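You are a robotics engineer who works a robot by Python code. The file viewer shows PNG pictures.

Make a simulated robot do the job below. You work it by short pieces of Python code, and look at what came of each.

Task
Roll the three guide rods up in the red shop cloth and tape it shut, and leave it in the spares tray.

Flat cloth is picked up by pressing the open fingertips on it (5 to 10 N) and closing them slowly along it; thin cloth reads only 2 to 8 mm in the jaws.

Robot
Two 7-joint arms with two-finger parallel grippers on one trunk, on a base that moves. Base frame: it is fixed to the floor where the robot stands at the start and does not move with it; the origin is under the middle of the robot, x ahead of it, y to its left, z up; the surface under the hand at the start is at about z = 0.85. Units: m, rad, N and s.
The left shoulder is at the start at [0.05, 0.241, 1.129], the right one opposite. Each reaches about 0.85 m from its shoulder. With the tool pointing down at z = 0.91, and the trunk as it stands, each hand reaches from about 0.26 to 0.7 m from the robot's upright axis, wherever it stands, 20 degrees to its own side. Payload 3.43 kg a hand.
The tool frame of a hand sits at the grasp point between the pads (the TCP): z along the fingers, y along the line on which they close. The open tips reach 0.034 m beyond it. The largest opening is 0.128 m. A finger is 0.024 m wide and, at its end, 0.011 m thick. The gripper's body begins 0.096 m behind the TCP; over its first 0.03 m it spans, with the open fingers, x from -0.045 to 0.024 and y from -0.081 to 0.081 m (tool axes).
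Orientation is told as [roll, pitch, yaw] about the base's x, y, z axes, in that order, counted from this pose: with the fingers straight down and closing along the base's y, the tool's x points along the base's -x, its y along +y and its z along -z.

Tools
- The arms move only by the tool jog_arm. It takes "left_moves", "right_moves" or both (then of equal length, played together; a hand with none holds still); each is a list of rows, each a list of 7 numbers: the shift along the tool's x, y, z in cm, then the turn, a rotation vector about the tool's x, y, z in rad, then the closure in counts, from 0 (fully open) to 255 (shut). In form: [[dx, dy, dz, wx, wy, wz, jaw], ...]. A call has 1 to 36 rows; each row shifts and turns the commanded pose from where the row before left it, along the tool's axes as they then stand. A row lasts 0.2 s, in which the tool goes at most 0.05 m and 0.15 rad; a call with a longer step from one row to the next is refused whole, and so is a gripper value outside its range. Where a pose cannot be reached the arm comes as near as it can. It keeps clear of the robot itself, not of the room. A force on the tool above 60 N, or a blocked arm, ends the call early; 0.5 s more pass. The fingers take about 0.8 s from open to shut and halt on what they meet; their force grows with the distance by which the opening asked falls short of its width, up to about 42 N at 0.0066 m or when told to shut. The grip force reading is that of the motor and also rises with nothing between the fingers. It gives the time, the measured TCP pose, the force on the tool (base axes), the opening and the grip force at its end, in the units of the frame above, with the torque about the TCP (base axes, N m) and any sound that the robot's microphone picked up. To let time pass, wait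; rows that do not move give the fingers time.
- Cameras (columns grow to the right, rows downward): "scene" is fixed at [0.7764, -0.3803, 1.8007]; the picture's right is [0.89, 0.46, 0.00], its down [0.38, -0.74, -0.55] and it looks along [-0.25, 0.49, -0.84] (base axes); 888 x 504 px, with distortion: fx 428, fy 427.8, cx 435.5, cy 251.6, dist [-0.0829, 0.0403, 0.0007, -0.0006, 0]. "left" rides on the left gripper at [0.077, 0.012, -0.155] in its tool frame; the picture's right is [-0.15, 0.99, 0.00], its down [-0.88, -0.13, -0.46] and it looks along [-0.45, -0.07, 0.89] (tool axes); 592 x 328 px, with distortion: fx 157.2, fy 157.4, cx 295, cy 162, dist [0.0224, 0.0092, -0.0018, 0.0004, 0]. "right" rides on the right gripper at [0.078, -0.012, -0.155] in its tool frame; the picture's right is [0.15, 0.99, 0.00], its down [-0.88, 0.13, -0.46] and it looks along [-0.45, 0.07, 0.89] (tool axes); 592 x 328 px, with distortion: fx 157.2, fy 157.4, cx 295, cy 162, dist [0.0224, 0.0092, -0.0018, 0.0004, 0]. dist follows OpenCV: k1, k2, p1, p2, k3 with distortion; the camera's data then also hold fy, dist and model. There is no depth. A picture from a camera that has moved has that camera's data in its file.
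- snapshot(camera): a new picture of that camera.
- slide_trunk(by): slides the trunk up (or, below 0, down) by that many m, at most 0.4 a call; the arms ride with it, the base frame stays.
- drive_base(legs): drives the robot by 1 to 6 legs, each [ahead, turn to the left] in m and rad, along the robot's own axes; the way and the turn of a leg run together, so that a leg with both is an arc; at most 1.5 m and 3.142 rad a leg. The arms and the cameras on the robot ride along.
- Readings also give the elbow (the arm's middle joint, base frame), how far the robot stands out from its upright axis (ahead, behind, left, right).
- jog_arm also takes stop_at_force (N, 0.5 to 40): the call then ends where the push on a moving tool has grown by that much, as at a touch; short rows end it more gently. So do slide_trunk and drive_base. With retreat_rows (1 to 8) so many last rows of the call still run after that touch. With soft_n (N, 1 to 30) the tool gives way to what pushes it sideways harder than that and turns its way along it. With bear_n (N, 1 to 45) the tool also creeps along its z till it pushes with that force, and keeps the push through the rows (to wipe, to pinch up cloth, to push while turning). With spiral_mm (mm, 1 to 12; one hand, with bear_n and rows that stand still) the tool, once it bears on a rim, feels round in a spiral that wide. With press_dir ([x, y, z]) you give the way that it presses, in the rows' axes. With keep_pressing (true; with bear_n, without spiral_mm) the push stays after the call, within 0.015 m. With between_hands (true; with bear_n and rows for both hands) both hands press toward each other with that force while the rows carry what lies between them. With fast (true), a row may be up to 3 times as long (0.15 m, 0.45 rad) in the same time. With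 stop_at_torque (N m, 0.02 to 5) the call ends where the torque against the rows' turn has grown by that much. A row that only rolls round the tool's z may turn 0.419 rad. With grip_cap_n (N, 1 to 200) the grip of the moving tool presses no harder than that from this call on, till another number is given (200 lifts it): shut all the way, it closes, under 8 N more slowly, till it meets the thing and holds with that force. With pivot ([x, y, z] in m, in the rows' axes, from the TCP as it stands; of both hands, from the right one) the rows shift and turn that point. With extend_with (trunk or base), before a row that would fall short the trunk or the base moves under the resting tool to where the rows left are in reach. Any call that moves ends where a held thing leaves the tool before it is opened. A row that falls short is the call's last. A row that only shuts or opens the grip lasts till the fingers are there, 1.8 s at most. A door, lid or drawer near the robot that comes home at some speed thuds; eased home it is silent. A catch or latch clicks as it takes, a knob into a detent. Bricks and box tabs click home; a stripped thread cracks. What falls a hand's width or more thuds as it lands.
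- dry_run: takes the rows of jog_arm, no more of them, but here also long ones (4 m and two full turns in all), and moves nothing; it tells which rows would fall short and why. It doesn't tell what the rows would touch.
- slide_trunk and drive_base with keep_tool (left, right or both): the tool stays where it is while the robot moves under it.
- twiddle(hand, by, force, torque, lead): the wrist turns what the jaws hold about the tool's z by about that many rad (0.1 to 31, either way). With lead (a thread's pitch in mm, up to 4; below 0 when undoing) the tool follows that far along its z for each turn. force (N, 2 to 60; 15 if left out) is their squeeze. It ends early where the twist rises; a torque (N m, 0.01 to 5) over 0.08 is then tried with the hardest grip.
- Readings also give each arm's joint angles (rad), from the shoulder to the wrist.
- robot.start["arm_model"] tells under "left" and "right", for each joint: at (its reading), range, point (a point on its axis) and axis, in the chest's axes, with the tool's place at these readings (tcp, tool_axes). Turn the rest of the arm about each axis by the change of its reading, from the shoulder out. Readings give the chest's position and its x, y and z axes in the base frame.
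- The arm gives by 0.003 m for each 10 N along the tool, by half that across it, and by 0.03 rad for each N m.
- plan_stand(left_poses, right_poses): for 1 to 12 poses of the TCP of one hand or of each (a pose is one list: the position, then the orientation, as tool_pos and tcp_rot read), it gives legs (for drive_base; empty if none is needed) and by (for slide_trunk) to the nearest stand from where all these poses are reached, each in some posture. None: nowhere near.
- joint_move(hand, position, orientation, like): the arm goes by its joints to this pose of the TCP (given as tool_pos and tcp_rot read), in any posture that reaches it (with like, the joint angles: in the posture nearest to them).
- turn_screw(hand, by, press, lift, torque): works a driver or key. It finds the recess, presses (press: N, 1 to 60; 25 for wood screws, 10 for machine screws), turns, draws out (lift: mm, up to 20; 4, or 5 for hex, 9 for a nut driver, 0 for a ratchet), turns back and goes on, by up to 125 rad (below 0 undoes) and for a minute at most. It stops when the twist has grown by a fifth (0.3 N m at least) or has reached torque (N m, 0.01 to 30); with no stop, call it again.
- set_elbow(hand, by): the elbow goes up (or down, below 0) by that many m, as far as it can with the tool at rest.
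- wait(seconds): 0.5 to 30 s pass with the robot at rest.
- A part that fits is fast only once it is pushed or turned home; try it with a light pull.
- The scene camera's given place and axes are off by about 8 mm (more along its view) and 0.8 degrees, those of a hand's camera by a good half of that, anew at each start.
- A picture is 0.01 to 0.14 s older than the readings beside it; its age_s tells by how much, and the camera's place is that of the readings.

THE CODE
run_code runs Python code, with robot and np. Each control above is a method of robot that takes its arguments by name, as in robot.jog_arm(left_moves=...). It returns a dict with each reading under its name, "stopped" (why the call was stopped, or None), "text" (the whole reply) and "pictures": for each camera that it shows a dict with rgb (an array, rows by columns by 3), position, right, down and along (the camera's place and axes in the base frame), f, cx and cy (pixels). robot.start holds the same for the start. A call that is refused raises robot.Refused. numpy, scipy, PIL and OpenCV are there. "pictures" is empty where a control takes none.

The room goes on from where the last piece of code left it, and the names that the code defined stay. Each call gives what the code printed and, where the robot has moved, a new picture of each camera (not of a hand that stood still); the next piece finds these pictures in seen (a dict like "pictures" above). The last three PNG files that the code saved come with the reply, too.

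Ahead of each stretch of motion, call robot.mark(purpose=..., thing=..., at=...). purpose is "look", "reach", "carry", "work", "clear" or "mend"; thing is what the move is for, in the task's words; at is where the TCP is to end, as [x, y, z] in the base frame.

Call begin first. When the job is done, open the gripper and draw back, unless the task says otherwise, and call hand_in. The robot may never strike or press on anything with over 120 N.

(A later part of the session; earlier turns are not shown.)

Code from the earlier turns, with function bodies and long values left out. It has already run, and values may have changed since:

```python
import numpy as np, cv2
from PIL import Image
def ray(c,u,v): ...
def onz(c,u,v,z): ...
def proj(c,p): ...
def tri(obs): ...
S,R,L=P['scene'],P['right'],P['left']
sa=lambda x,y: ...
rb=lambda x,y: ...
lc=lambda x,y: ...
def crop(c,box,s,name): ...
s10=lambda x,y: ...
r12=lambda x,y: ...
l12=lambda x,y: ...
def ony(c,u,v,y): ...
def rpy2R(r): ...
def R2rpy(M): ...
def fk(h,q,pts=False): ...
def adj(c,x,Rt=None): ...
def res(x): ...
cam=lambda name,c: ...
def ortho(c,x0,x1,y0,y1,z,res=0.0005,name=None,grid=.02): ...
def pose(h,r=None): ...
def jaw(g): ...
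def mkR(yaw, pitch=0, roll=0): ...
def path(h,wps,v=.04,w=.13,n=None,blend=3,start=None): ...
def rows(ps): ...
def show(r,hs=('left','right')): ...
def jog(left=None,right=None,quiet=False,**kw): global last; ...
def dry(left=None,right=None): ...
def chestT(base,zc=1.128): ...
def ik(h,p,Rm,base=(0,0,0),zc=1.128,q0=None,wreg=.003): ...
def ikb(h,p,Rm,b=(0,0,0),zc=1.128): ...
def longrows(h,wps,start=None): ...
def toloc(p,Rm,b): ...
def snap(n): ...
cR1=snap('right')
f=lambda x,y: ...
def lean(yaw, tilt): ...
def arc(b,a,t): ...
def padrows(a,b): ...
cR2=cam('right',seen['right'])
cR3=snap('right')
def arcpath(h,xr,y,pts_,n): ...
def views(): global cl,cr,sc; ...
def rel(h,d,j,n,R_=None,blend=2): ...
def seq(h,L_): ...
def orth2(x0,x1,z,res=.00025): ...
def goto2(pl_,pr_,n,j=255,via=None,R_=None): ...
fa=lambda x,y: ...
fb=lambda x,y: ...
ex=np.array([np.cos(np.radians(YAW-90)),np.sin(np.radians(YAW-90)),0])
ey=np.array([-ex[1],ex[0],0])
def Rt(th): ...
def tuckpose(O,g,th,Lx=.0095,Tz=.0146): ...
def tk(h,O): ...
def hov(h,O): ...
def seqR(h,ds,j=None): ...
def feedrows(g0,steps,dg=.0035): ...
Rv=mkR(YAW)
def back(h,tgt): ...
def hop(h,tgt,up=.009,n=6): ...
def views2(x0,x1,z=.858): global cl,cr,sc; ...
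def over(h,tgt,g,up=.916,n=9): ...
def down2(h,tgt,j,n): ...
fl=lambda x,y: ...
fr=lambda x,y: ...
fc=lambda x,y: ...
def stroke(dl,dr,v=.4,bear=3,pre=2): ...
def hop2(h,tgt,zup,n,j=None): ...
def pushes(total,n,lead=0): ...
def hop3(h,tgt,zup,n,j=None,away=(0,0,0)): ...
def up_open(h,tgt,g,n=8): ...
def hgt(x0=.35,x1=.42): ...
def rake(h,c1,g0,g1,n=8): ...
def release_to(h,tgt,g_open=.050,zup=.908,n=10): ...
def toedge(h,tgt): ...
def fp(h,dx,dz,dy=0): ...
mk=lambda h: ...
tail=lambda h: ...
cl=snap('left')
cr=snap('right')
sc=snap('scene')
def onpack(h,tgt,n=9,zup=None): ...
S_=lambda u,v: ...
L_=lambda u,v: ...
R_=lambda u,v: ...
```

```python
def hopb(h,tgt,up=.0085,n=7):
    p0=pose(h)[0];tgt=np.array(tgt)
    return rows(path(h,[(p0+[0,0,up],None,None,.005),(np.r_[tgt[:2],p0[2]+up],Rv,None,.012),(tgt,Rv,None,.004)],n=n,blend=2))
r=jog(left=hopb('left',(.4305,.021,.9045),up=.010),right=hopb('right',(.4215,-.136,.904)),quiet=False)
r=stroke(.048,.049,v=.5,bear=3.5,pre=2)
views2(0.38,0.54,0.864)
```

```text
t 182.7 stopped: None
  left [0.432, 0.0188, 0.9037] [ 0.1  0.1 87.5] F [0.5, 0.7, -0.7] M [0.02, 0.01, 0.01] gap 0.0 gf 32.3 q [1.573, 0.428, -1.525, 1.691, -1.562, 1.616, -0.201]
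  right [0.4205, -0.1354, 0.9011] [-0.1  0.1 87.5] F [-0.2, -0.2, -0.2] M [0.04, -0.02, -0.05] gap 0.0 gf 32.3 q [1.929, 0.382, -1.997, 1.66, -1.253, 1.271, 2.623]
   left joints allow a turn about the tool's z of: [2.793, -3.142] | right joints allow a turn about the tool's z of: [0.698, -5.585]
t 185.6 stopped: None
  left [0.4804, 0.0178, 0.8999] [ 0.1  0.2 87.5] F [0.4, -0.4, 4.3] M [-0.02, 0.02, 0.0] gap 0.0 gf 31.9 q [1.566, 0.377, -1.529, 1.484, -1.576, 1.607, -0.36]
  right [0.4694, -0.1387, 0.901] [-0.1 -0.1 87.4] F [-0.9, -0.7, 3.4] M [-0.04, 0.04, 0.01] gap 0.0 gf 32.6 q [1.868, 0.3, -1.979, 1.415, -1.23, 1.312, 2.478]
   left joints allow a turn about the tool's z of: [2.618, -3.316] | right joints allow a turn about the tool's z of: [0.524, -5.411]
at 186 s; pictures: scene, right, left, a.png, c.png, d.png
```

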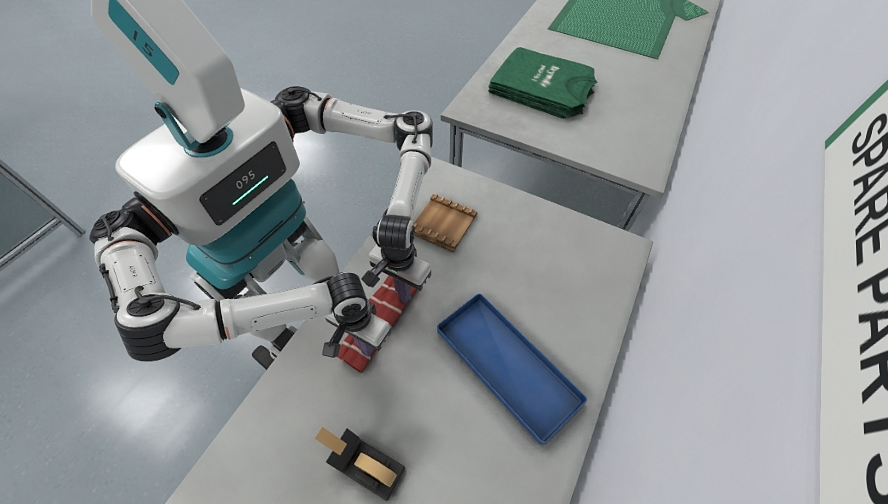

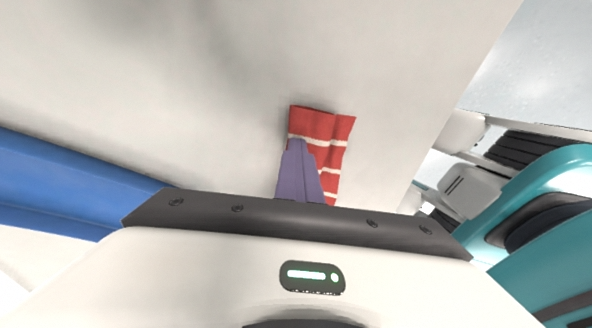

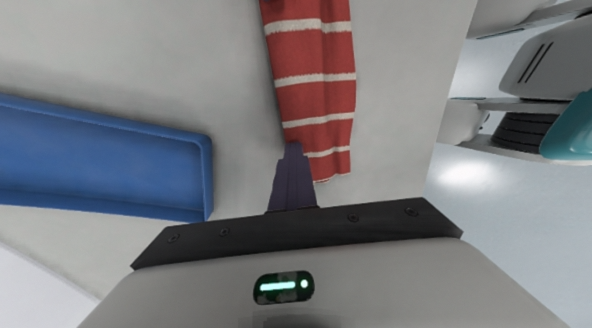

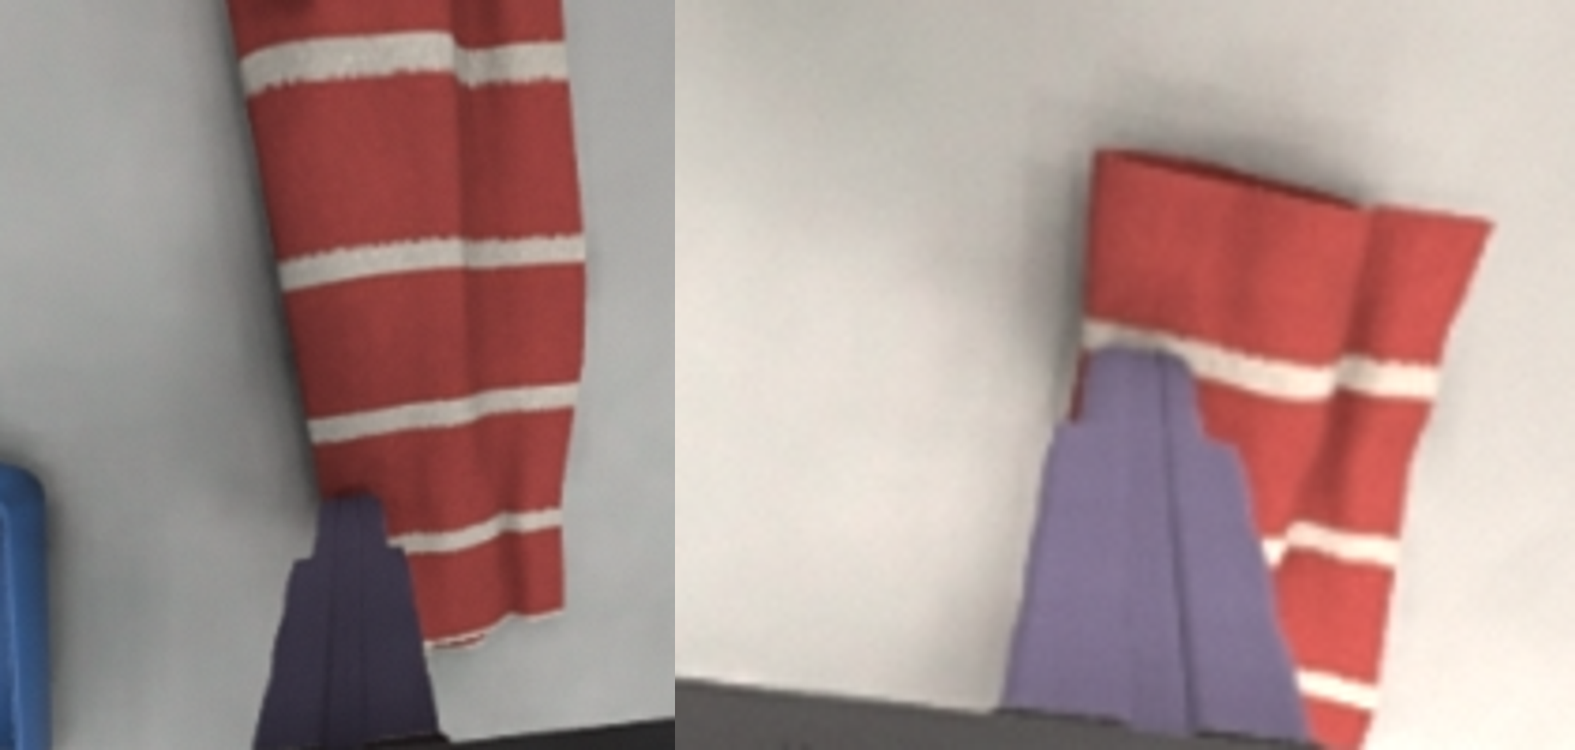

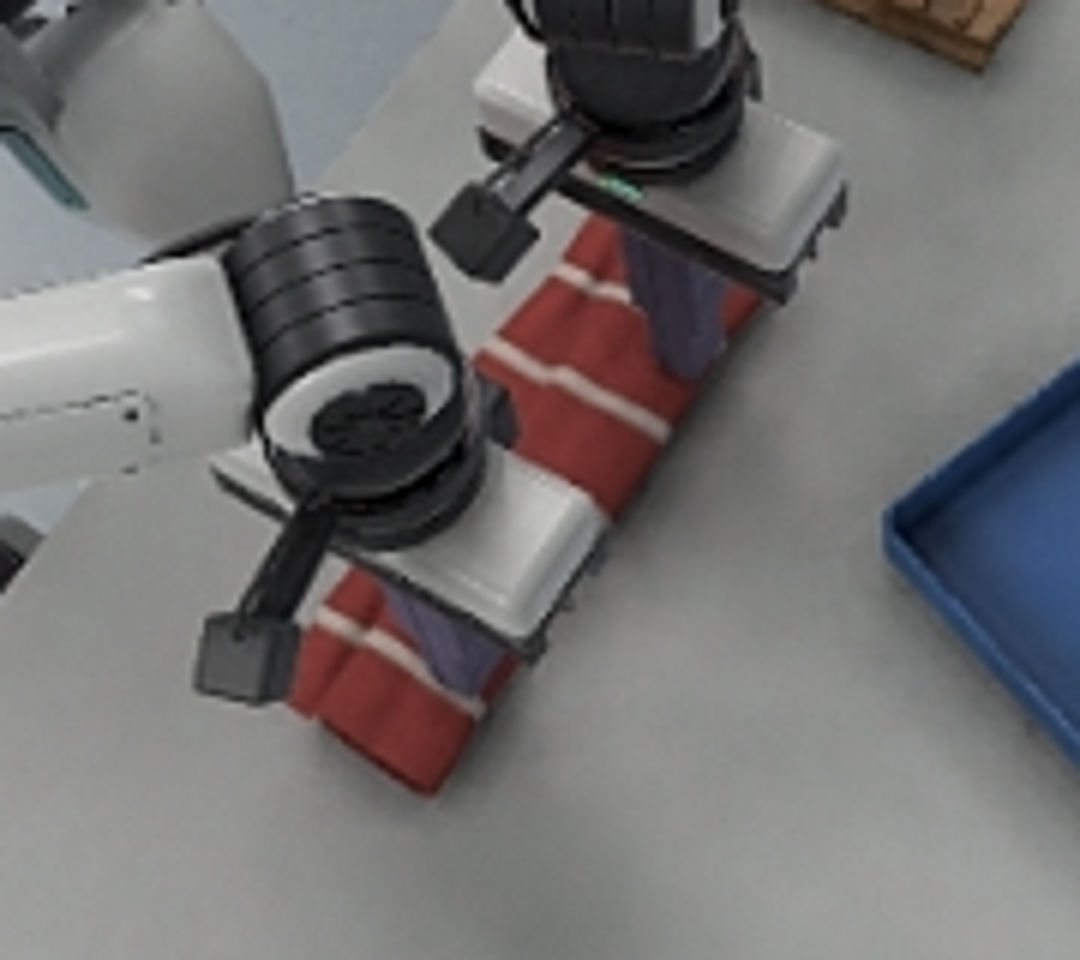

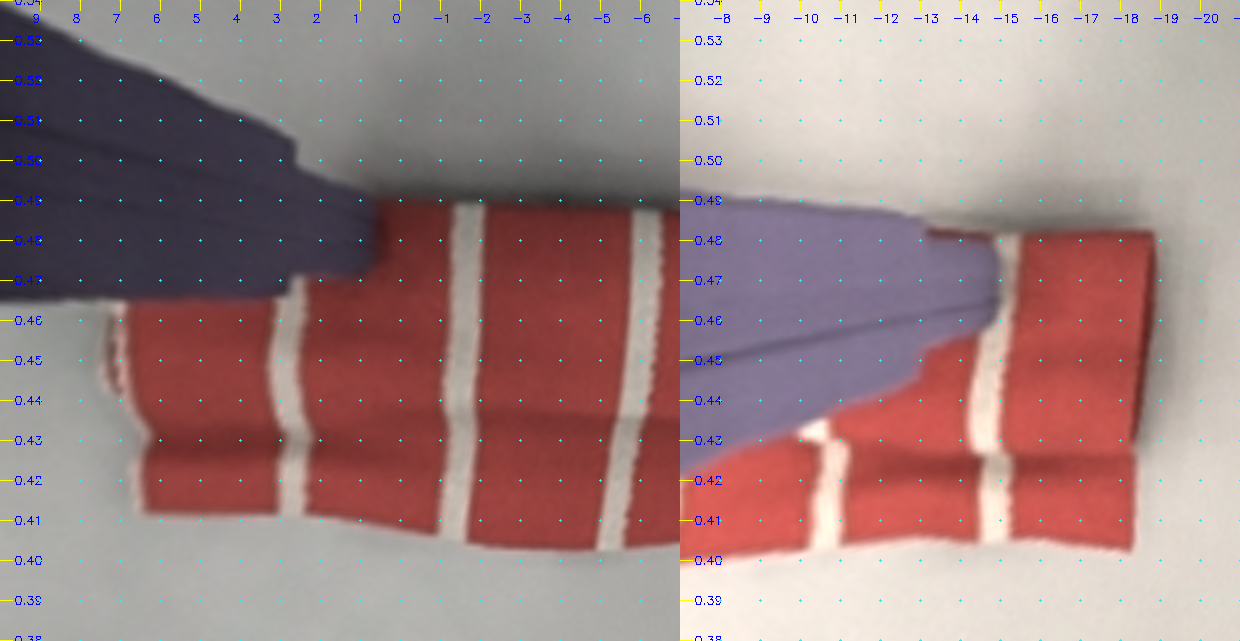

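```python
for nm,c in dict(cR1=cR1,cR2=cR2,cR3=cR3,R=R,L=L,cr=cr,sc=sc).items():
    try: print(nm,np.round(c['position'],3),np.round(c['along'],2),proj(c,[[.52,-.345,.97],[.55,-.345,.93]]).round(1).tolist())
    except Exception as e: print(nm,e)
crop(sc,(300,410,420,504),12,'a.png')
ims=[]
for c in (cR1,cR2,cR3):
    u,v=proj(c,[.54,-.345,.93])[0]
    ims.append(Image.fromarray(c['rgb']).crop((int(u-45),int(v-45),int(u+45),int(v+45))).resize((630,630),Image.BICUBIC));print(int(u-45),int(v-45))
w=Image.new('RGB',(1890,630))
for i,m in enumerate(ims): w.paste(m,(630*i,0))
w.save('b.png')
```

```text
cR1 [ 0.277 -0.328  1.334] [ 0.41 -0.2  -0.89] [[329.1, 174.4], [330.1, 175.0]]
cR2 [ 0.3   -0.167  1.334] [ 0.46 -0.   -0.89] [[229.0, 173.2], [235.9, 174.9]]
cR3 [ 0.381 -0.195  1.217] [ 0.01 -0.46 -0.89] [[368.6, 175.5], [375.1, 165.5]]
R [ 0.346 -0.131  1.332] [ 0.45  0.07 -0.89] [[197.6, 145.1], [207.2, 150.0]]
L [0.212 0.55  1.28 ] [ 0.45 -0.07 -0.89] [[-31.8, 257.1], [12.5, 247.4]]
cr [ 0.478 -0.213  1.056] [-0.05  0.46 -0.89] [[-36830.2, -214796.7], [-324.7, -1802.4]]
sc [ 0.774 -0.38   1.8  ] [-0.26  0.49 -0.83] [[324.4, 438.0], [342.2, 449.7]]
283 127
190 127
325 120
at 186 s; pictures: a.png, b.png
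```

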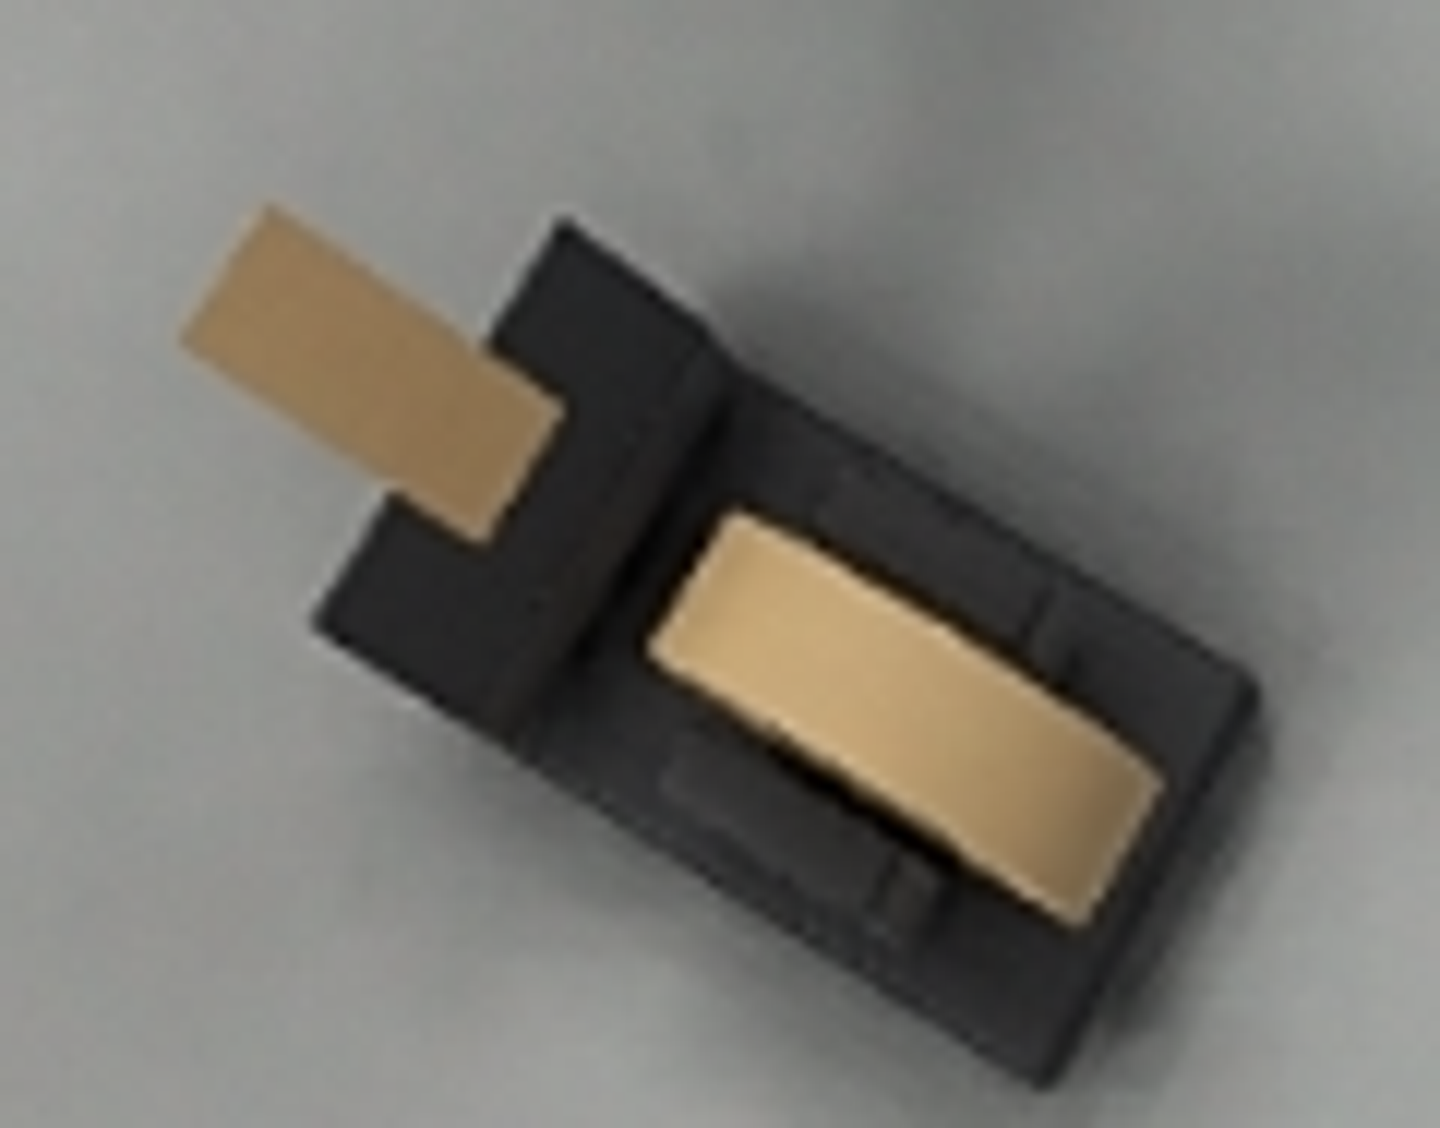

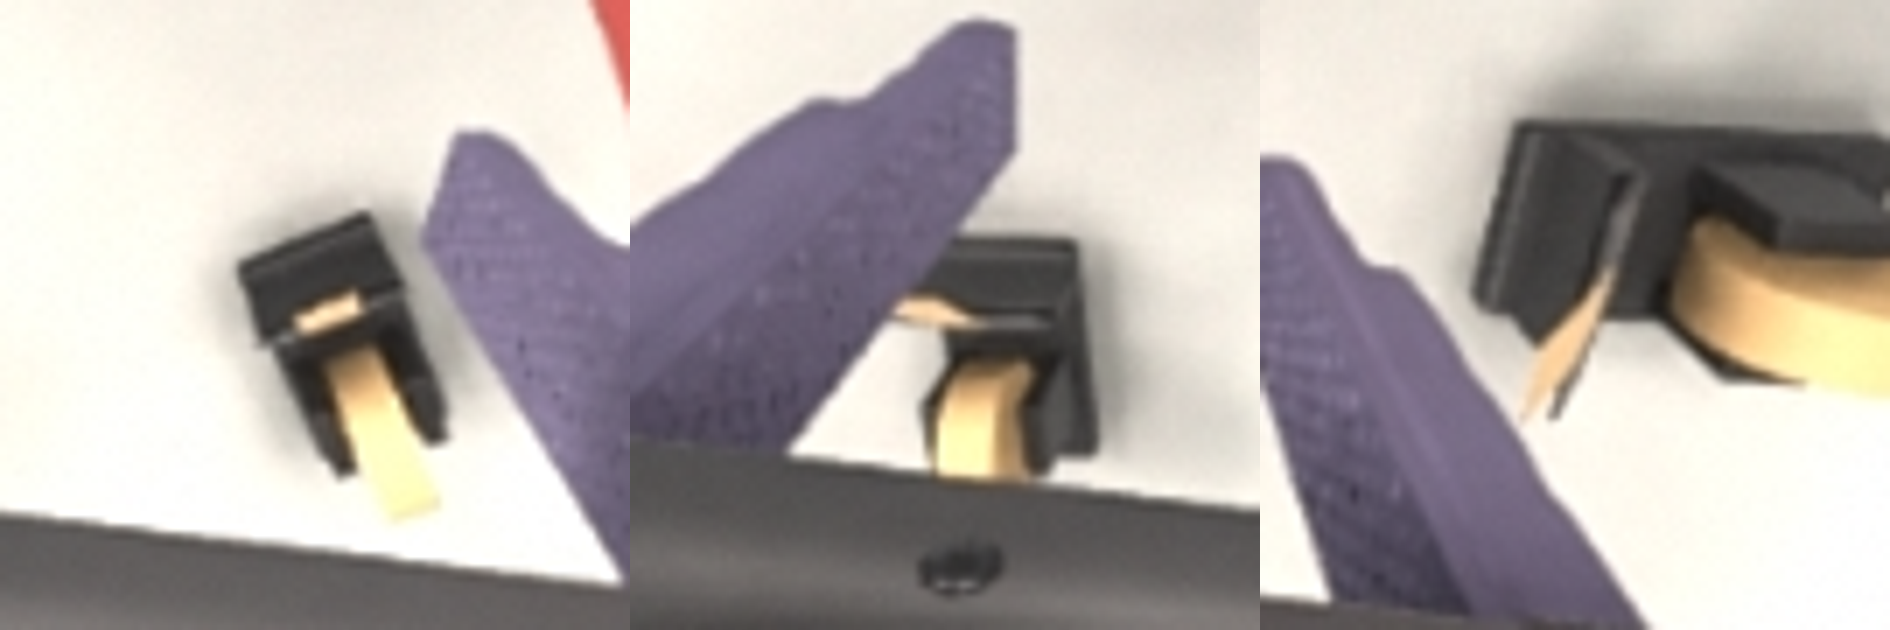

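```python
T_s=lambda u,v:(sc,300+u/12-.5,410+v/12-.5)
T_1=lambda u,v:(cR1,283+u/7-.5,127+v/7-.5)
T_2=lambda u,v:(cR2,190+(u-630)/7-.5,127+v/7-.5)
T_3=lambda u,v:(cR3,325+(u-1260)/7-.5,120+v/7-.5)
obs=dict(fp=[T_s(270,203),T_1(358,290),T_2(935,293),T_3(1540,350)],fm=[T_s(180,340),T_1(295,315),T_3(1522,420)],
 sp=[T_s(565,408),T_1(362,312),T_3(1612,262)],sm=[T_s(485,547),T_1(305,335),T_3(1585,340)],
 shelf_p=[T_s(567,216),T_1(400,292),T_3(1592,270)],shelf_m=[T_s(313,626),T_1(258,347),T_3(1550,420)])
TP={}
for k,o in obs.items():
    p,e=tri(o);TP[k]=p;print(k,p.round(4),e)
f_=(TP['fp']+TP['fm'])/2;s_=(TP['sp']+TP['sm'])/2;d=f_-s_
print(f_,s_,np.linalg.norm(d),np.degrees(np.arctan2(d[2],np.hypot(d[0],d[1]))),np.degrees(np.arctan2(-d[1],-d[0])),np.linalg.norm(TP['fp']-TP['fm']))
crop(cR3,(345,130,415,190),20,'a.png')
u,v=proj(R,[.54,-.345,.93])[0];crop(R,(int(u-35),int(v-30),int(u+35),int(v+40)),16,'b.png');print(int(u-35),int(v-30))
u,v=proj(L,[.54,-.345,.93])[0];print(u,v);crop(L,(0,215,90,290),12,'c.png')
```

```text
fp [ 0.5049 -0.3293  0.9739] [0.0011, 0.0023, 0.002, 0.0025]
fm [ 0.5056 -0.3524  0.9735] [0.0014, 0.0015, 0.0024]
sp [ 0.549  -0.3301  0.9205] [0.0011, 0.001, 0.0005]
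sm [ 0.5485 -0.3555  0.9207] [0.0009, 0.0001, 0.0008]
shelf_p [ 0.534  -0.3137  0.9432] [0.0076, 0.0026, 0.0084]
shelf_m [ 0.5357 -0.376   0.9356] [0.0014, 0.0013, 0.0005]
[ 0.5053 -0.3408  0.9737] [ 0.5488 -0.3428  0.9206] 0.06867342875059566 50.645641627794824 -2.6069802818333474 0.02311891703687124
171 116
8.715967062674395 245.35025113393635
at 186 s; pictures: a.png, b.png, c.png
```

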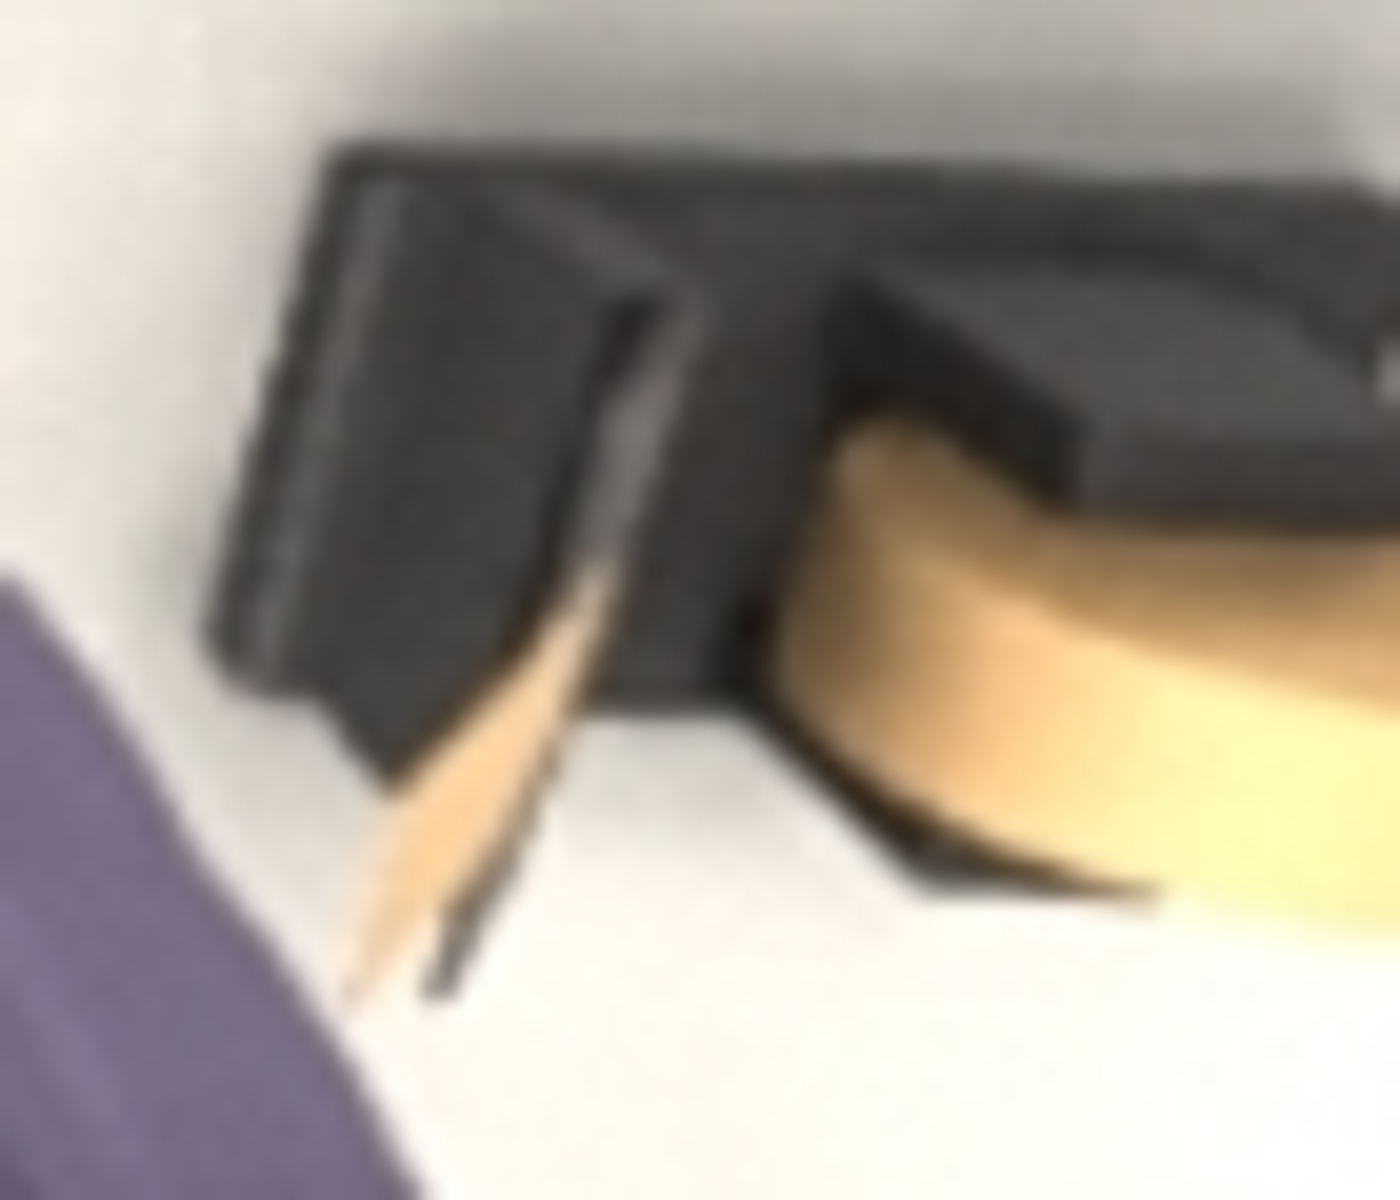

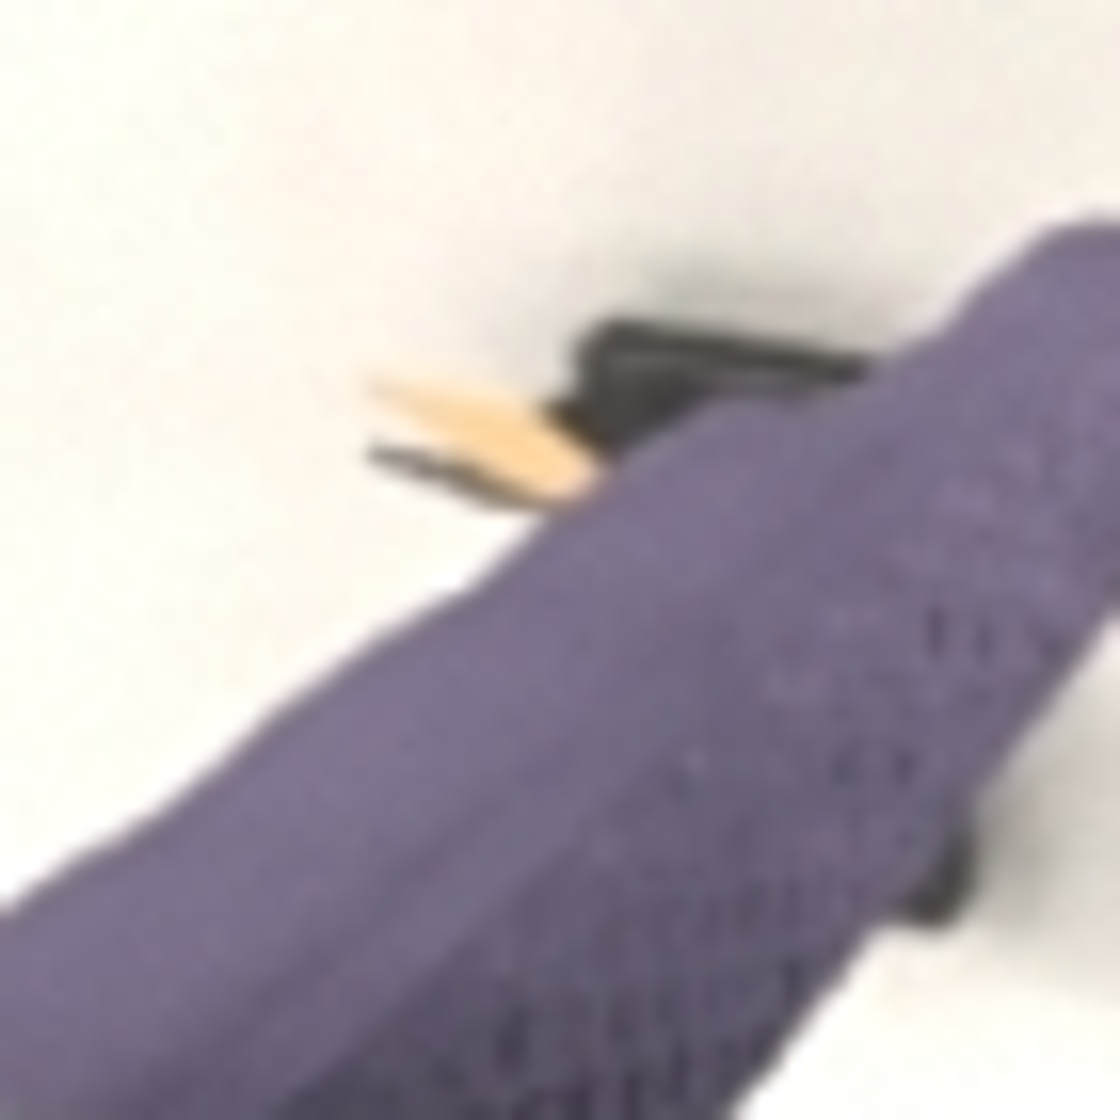

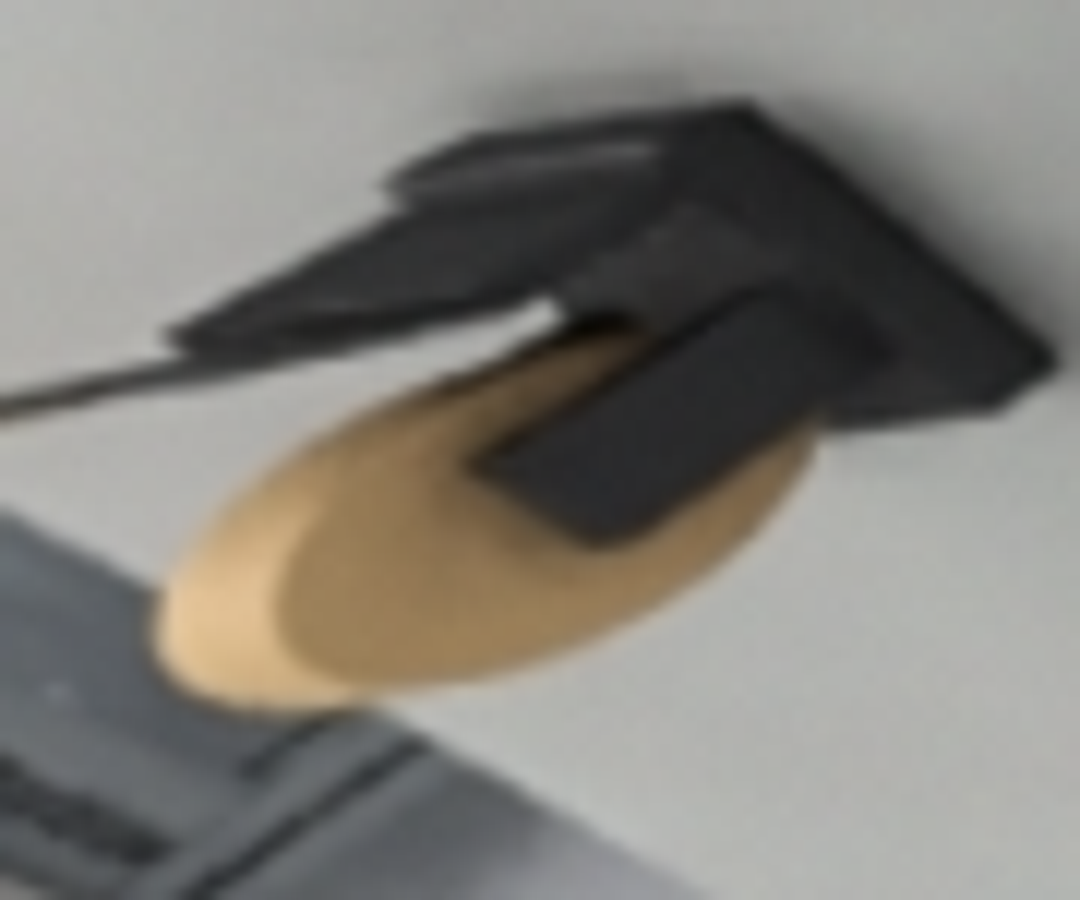

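```python
robot.mark(purpose='work',thing='roll the three guide rods up in the red shop cloth',at=[0.51,0.018,0.901])
r=jog(left=hopb('left',(.448,.021,.9045),up=.0095),right=hopb('right',(.440,-.136,.905),up=.009),quiet=False)
r=stroke(.062,.062,v=.55,bear=3.5,pre=2)
views2(0.42,0.58,0.864)
```

```text
t 187.5 stopped: None
  left [0.4454, 0.0209, 0.9017] [ 0.1  0.1 87.4] F [0.4, 0.2, -0.7] M [0.02, -0.01, 0.01] gap 0.0 gf 32.5 q [1.567, 0.421, -1.524, 1.634, -1.569, 1.616, -0.253]
  right [0.4398, -0.1344, 0.9025] [-0.1 -0.1 87.5] F [0.8, -0.1, 0.7] M [0.04, -0.02, 0.0] gap 0.0 gf 32.1 q [1.904, 0.351, -1.983, 1.564, -1.244, 1.295, 2.567]
   left joints allow a turn about the tool's z of: [2.618, -3.142] | right joints allow a turn about the tool's z of: [0.698, -5.585]
t 191.0 stopped: None
  left [0.5078, 0.0181, 0.8993] [ 0.1  0.1 87.5] F [-0.1, 0.8, 3.5] M [0.02, 0.03, -0.02] gap 0.0 gf 32.5 q [1.566, 0.335, -1.527, 1.342, -1.583, 1.611, -0.459]
  right [0.503, -0.1371, 0.8998] [-0.1  0.1 87.5] F [0.2, -1.2, 3.4] M [0.04, 0.03, 0.0] gap 0.0 gf 33.1 q [1.824, 0.23, -1.963, 1.229, -1.222, 1.353, 2.377]
   left joints allow a turn about the tool's z of: [2.443, -3.491] | right joints allow a turn about the tool's z of: [0.698, -5.411]
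at 191 s; pictures: scene, right, left, a.png, c.png, d.png
```

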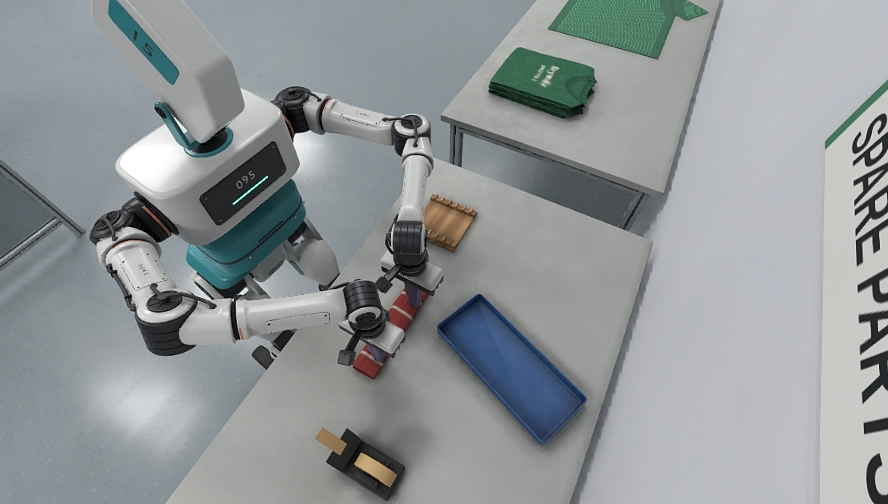

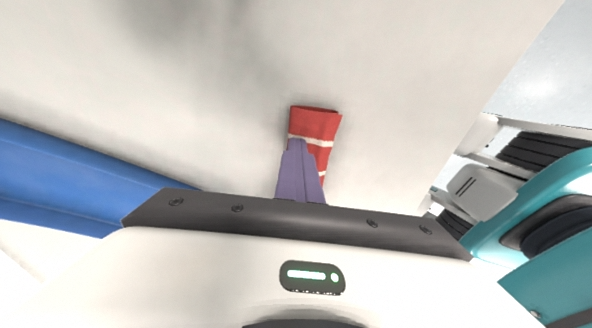

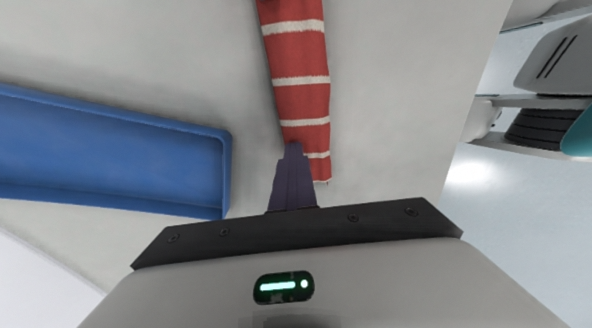

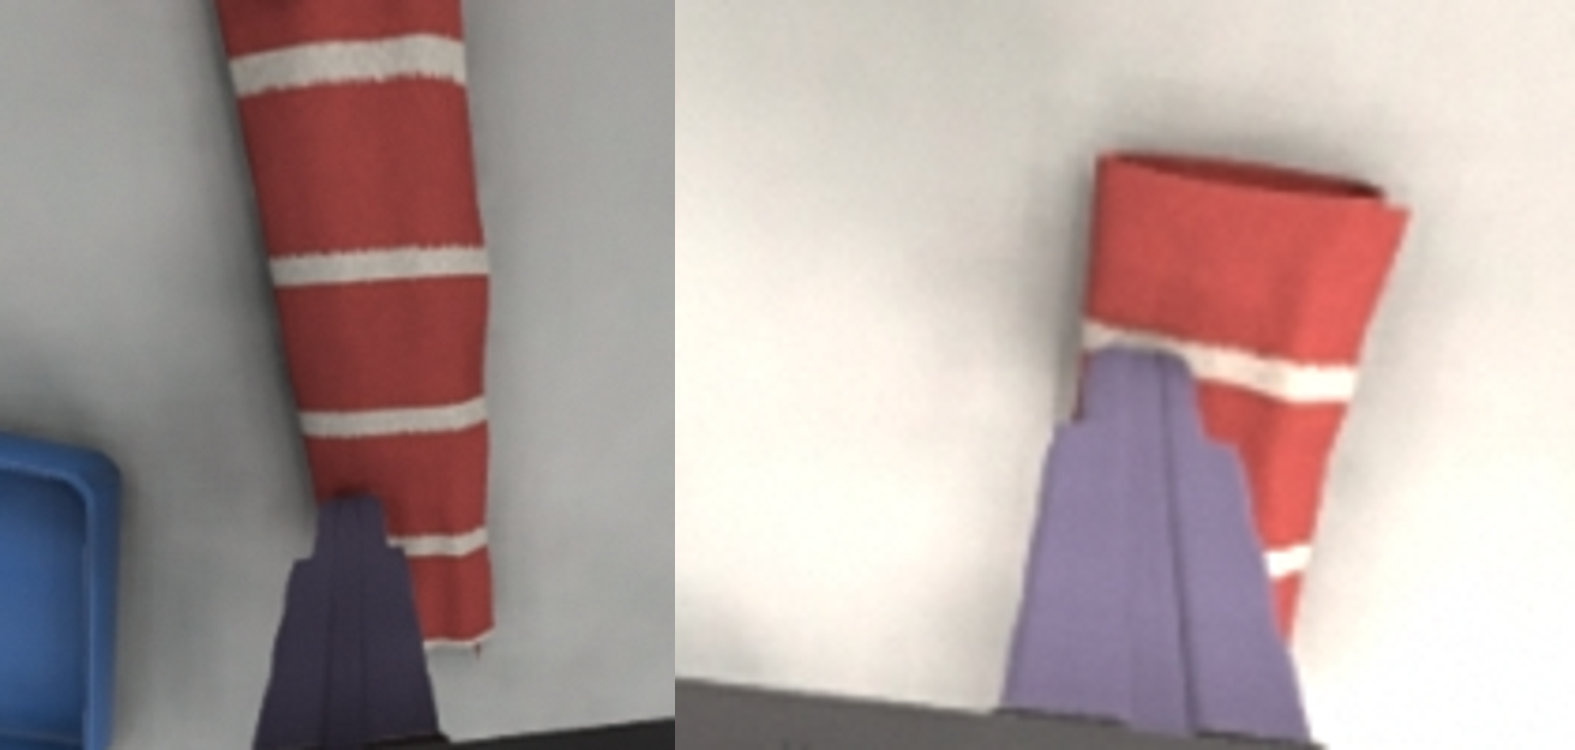

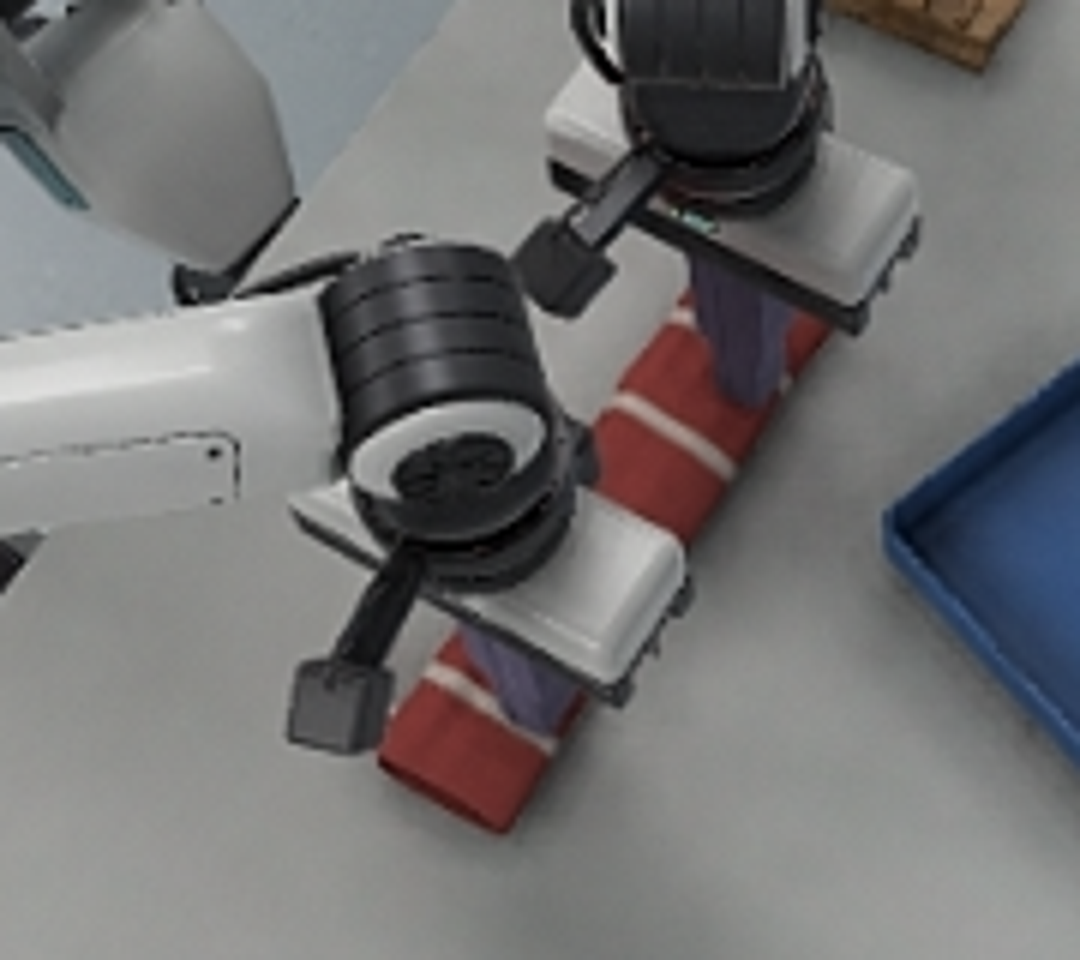

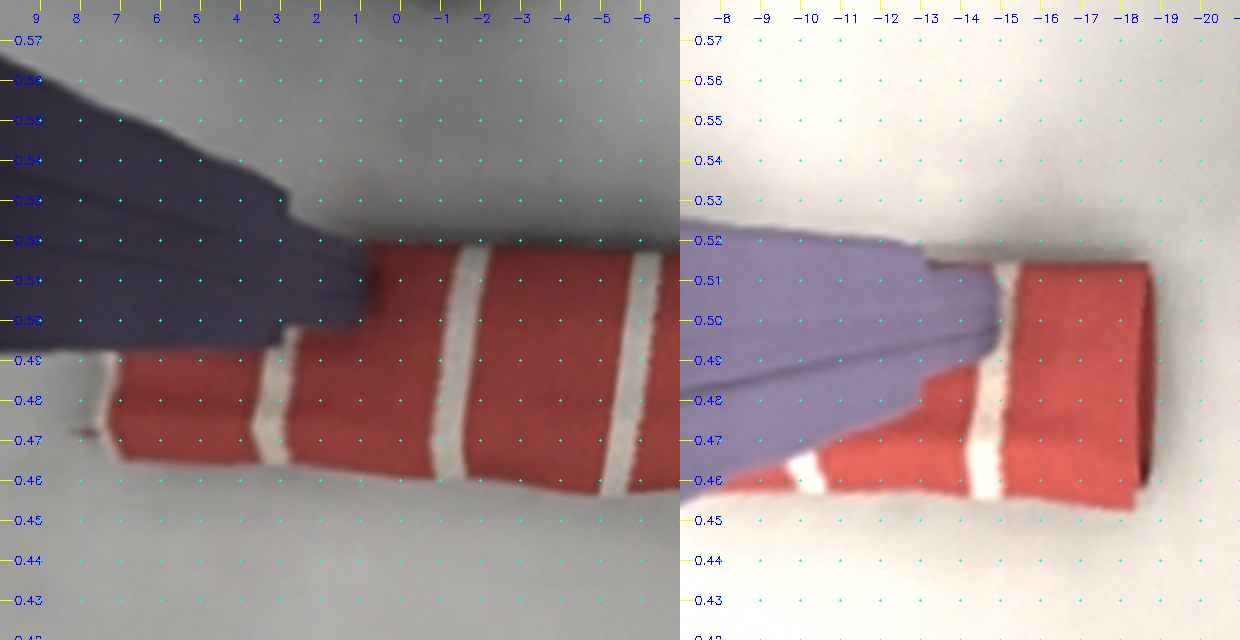

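```python
print(Rt(-40)[:,2],ex,ey)
def tipp(p,Rm): return np.array(p)-.034*Rm[:,2]
Rg=Rt(-39.4);dg=Rg[:,2]
fe=np.array([.5053,-.3408,.9737])
for lean_,yl in ((0,.021),):
  for th in (-40,-55):
    Rl=Rt(th)
    Lw=[((.543,yl,.90),Rv,None)]*7
    Rw=[((.535,-.137,.90),Rv,None),((.50,-.2,.96),Rt(-15),None),(tipp(fe-.02*dg,Rg),Rg,None),(tipp(fe+.015*dg,Rg),Rg,None),(tipp(fe+[0,0,.04],Rg),Rg,None),(tipp((.51,-.062,.92),Rl),Rl,None),(tipp((.498,-.062,.872),Rl),Rl,None)]
    print(th);dry(left=longrows('left',Lw),right=longrows('right',Rw))
```

```text
[ 0.6422 -0.028  -0.766 ] [ 0.999  -0.0436  0.    ] [0.0436 0.999  0.    ]
-40
every row is in reach
-55
right hand would fall short: row 7 (row 7: joint 5, 7 at its end (1 is at the shoulder); short by 0.023 m and 0.0 rad; another posture of the arm reaches the last pose; with extend_with the robot looks for a place from which the rows are in reach)
at 191 s; pictures: scene
```

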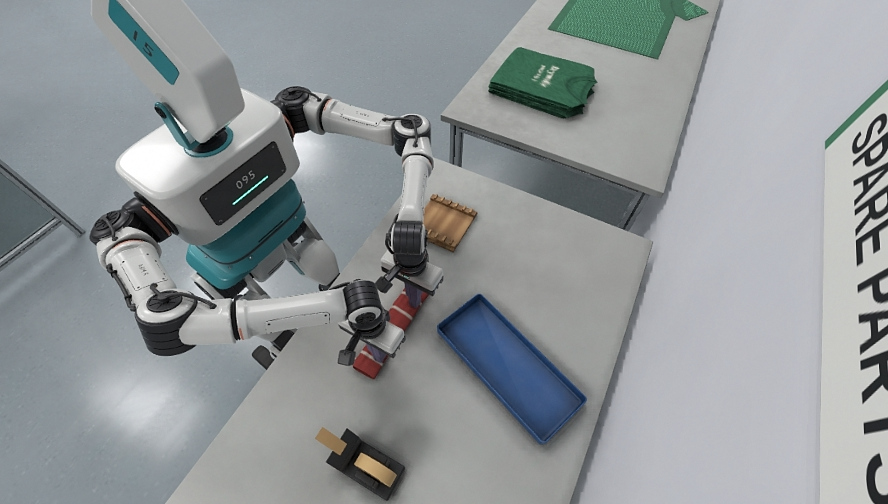

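```python
robot.mark(purpose='work',thing='roll the three guide rods up in the red shop cloth',at=[0.541,0.018,0.901])
r=jog(left=hopb('left',(.4805,.021,.905),up=.010),right=hopb('right',(.4725,-.136,.905),up=.0095),quiet=False)
r=stroke(.061,.062,v=.55,bear=3.5,pre=2)
views2(0.46,0.60,0.866)
```

```text
t 192.7 stopped: None
  left [0.4815, 0.0213, 0.904] [ 0.2 -0.3 87.6] F [-0.6, 0.1, 0.3] M [0.01, 0.0, 0.0] gap 0.0 gf 32.3 q [1.571, 0.377, -1.524, 1.475, -1.576, 1.625, -0.367]
  right [0.4726, -0.1365, 0.9046] [-0.1  0.1 87.5] F [1.9, -0.2, -0.2] M [-0.02, -0.01, -0.01] gap 0.0 gf 32.9 q [1.868, 0.297, -1.965, 1.403, -1.234, 1.33, 2.473]
   left joints allow a turn about the tool's z of: [2.618, -3.316] | right joints allow a turn about the tool's z of: [0.524, -5.411]
t 196.2 stopped: None
  left [0.5425, 0.0187, 0.9008] [ 0.2 -0.3 87.6] F [0.8, -0.4, 2.4] M [-0.01, 0.01, 0.01] gap 0.0 gf 32.1 q [1.569, 0.269, -1.529, 1.148, -1.59, 1.613, -0.586]
  right [0.5335, -0.1385, 0.9004] [ 0.  -0.2 87.9] F [-0.5, -0.4, 4.6] M [-0.04, 0.05, 0.03] gap 0.0 gf 32.6 q [1.775, 0.148, -1.944, 1.012, -1.211, 1.398, 2.253]
   left joints allow a turn about the tool's z of: [2.269, -3.491] | right joints allow a turn about the tool's z of: [0.698, -5.236]
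at 196 s; pictures: scene, right, left, a.png, c.png, d.png
```

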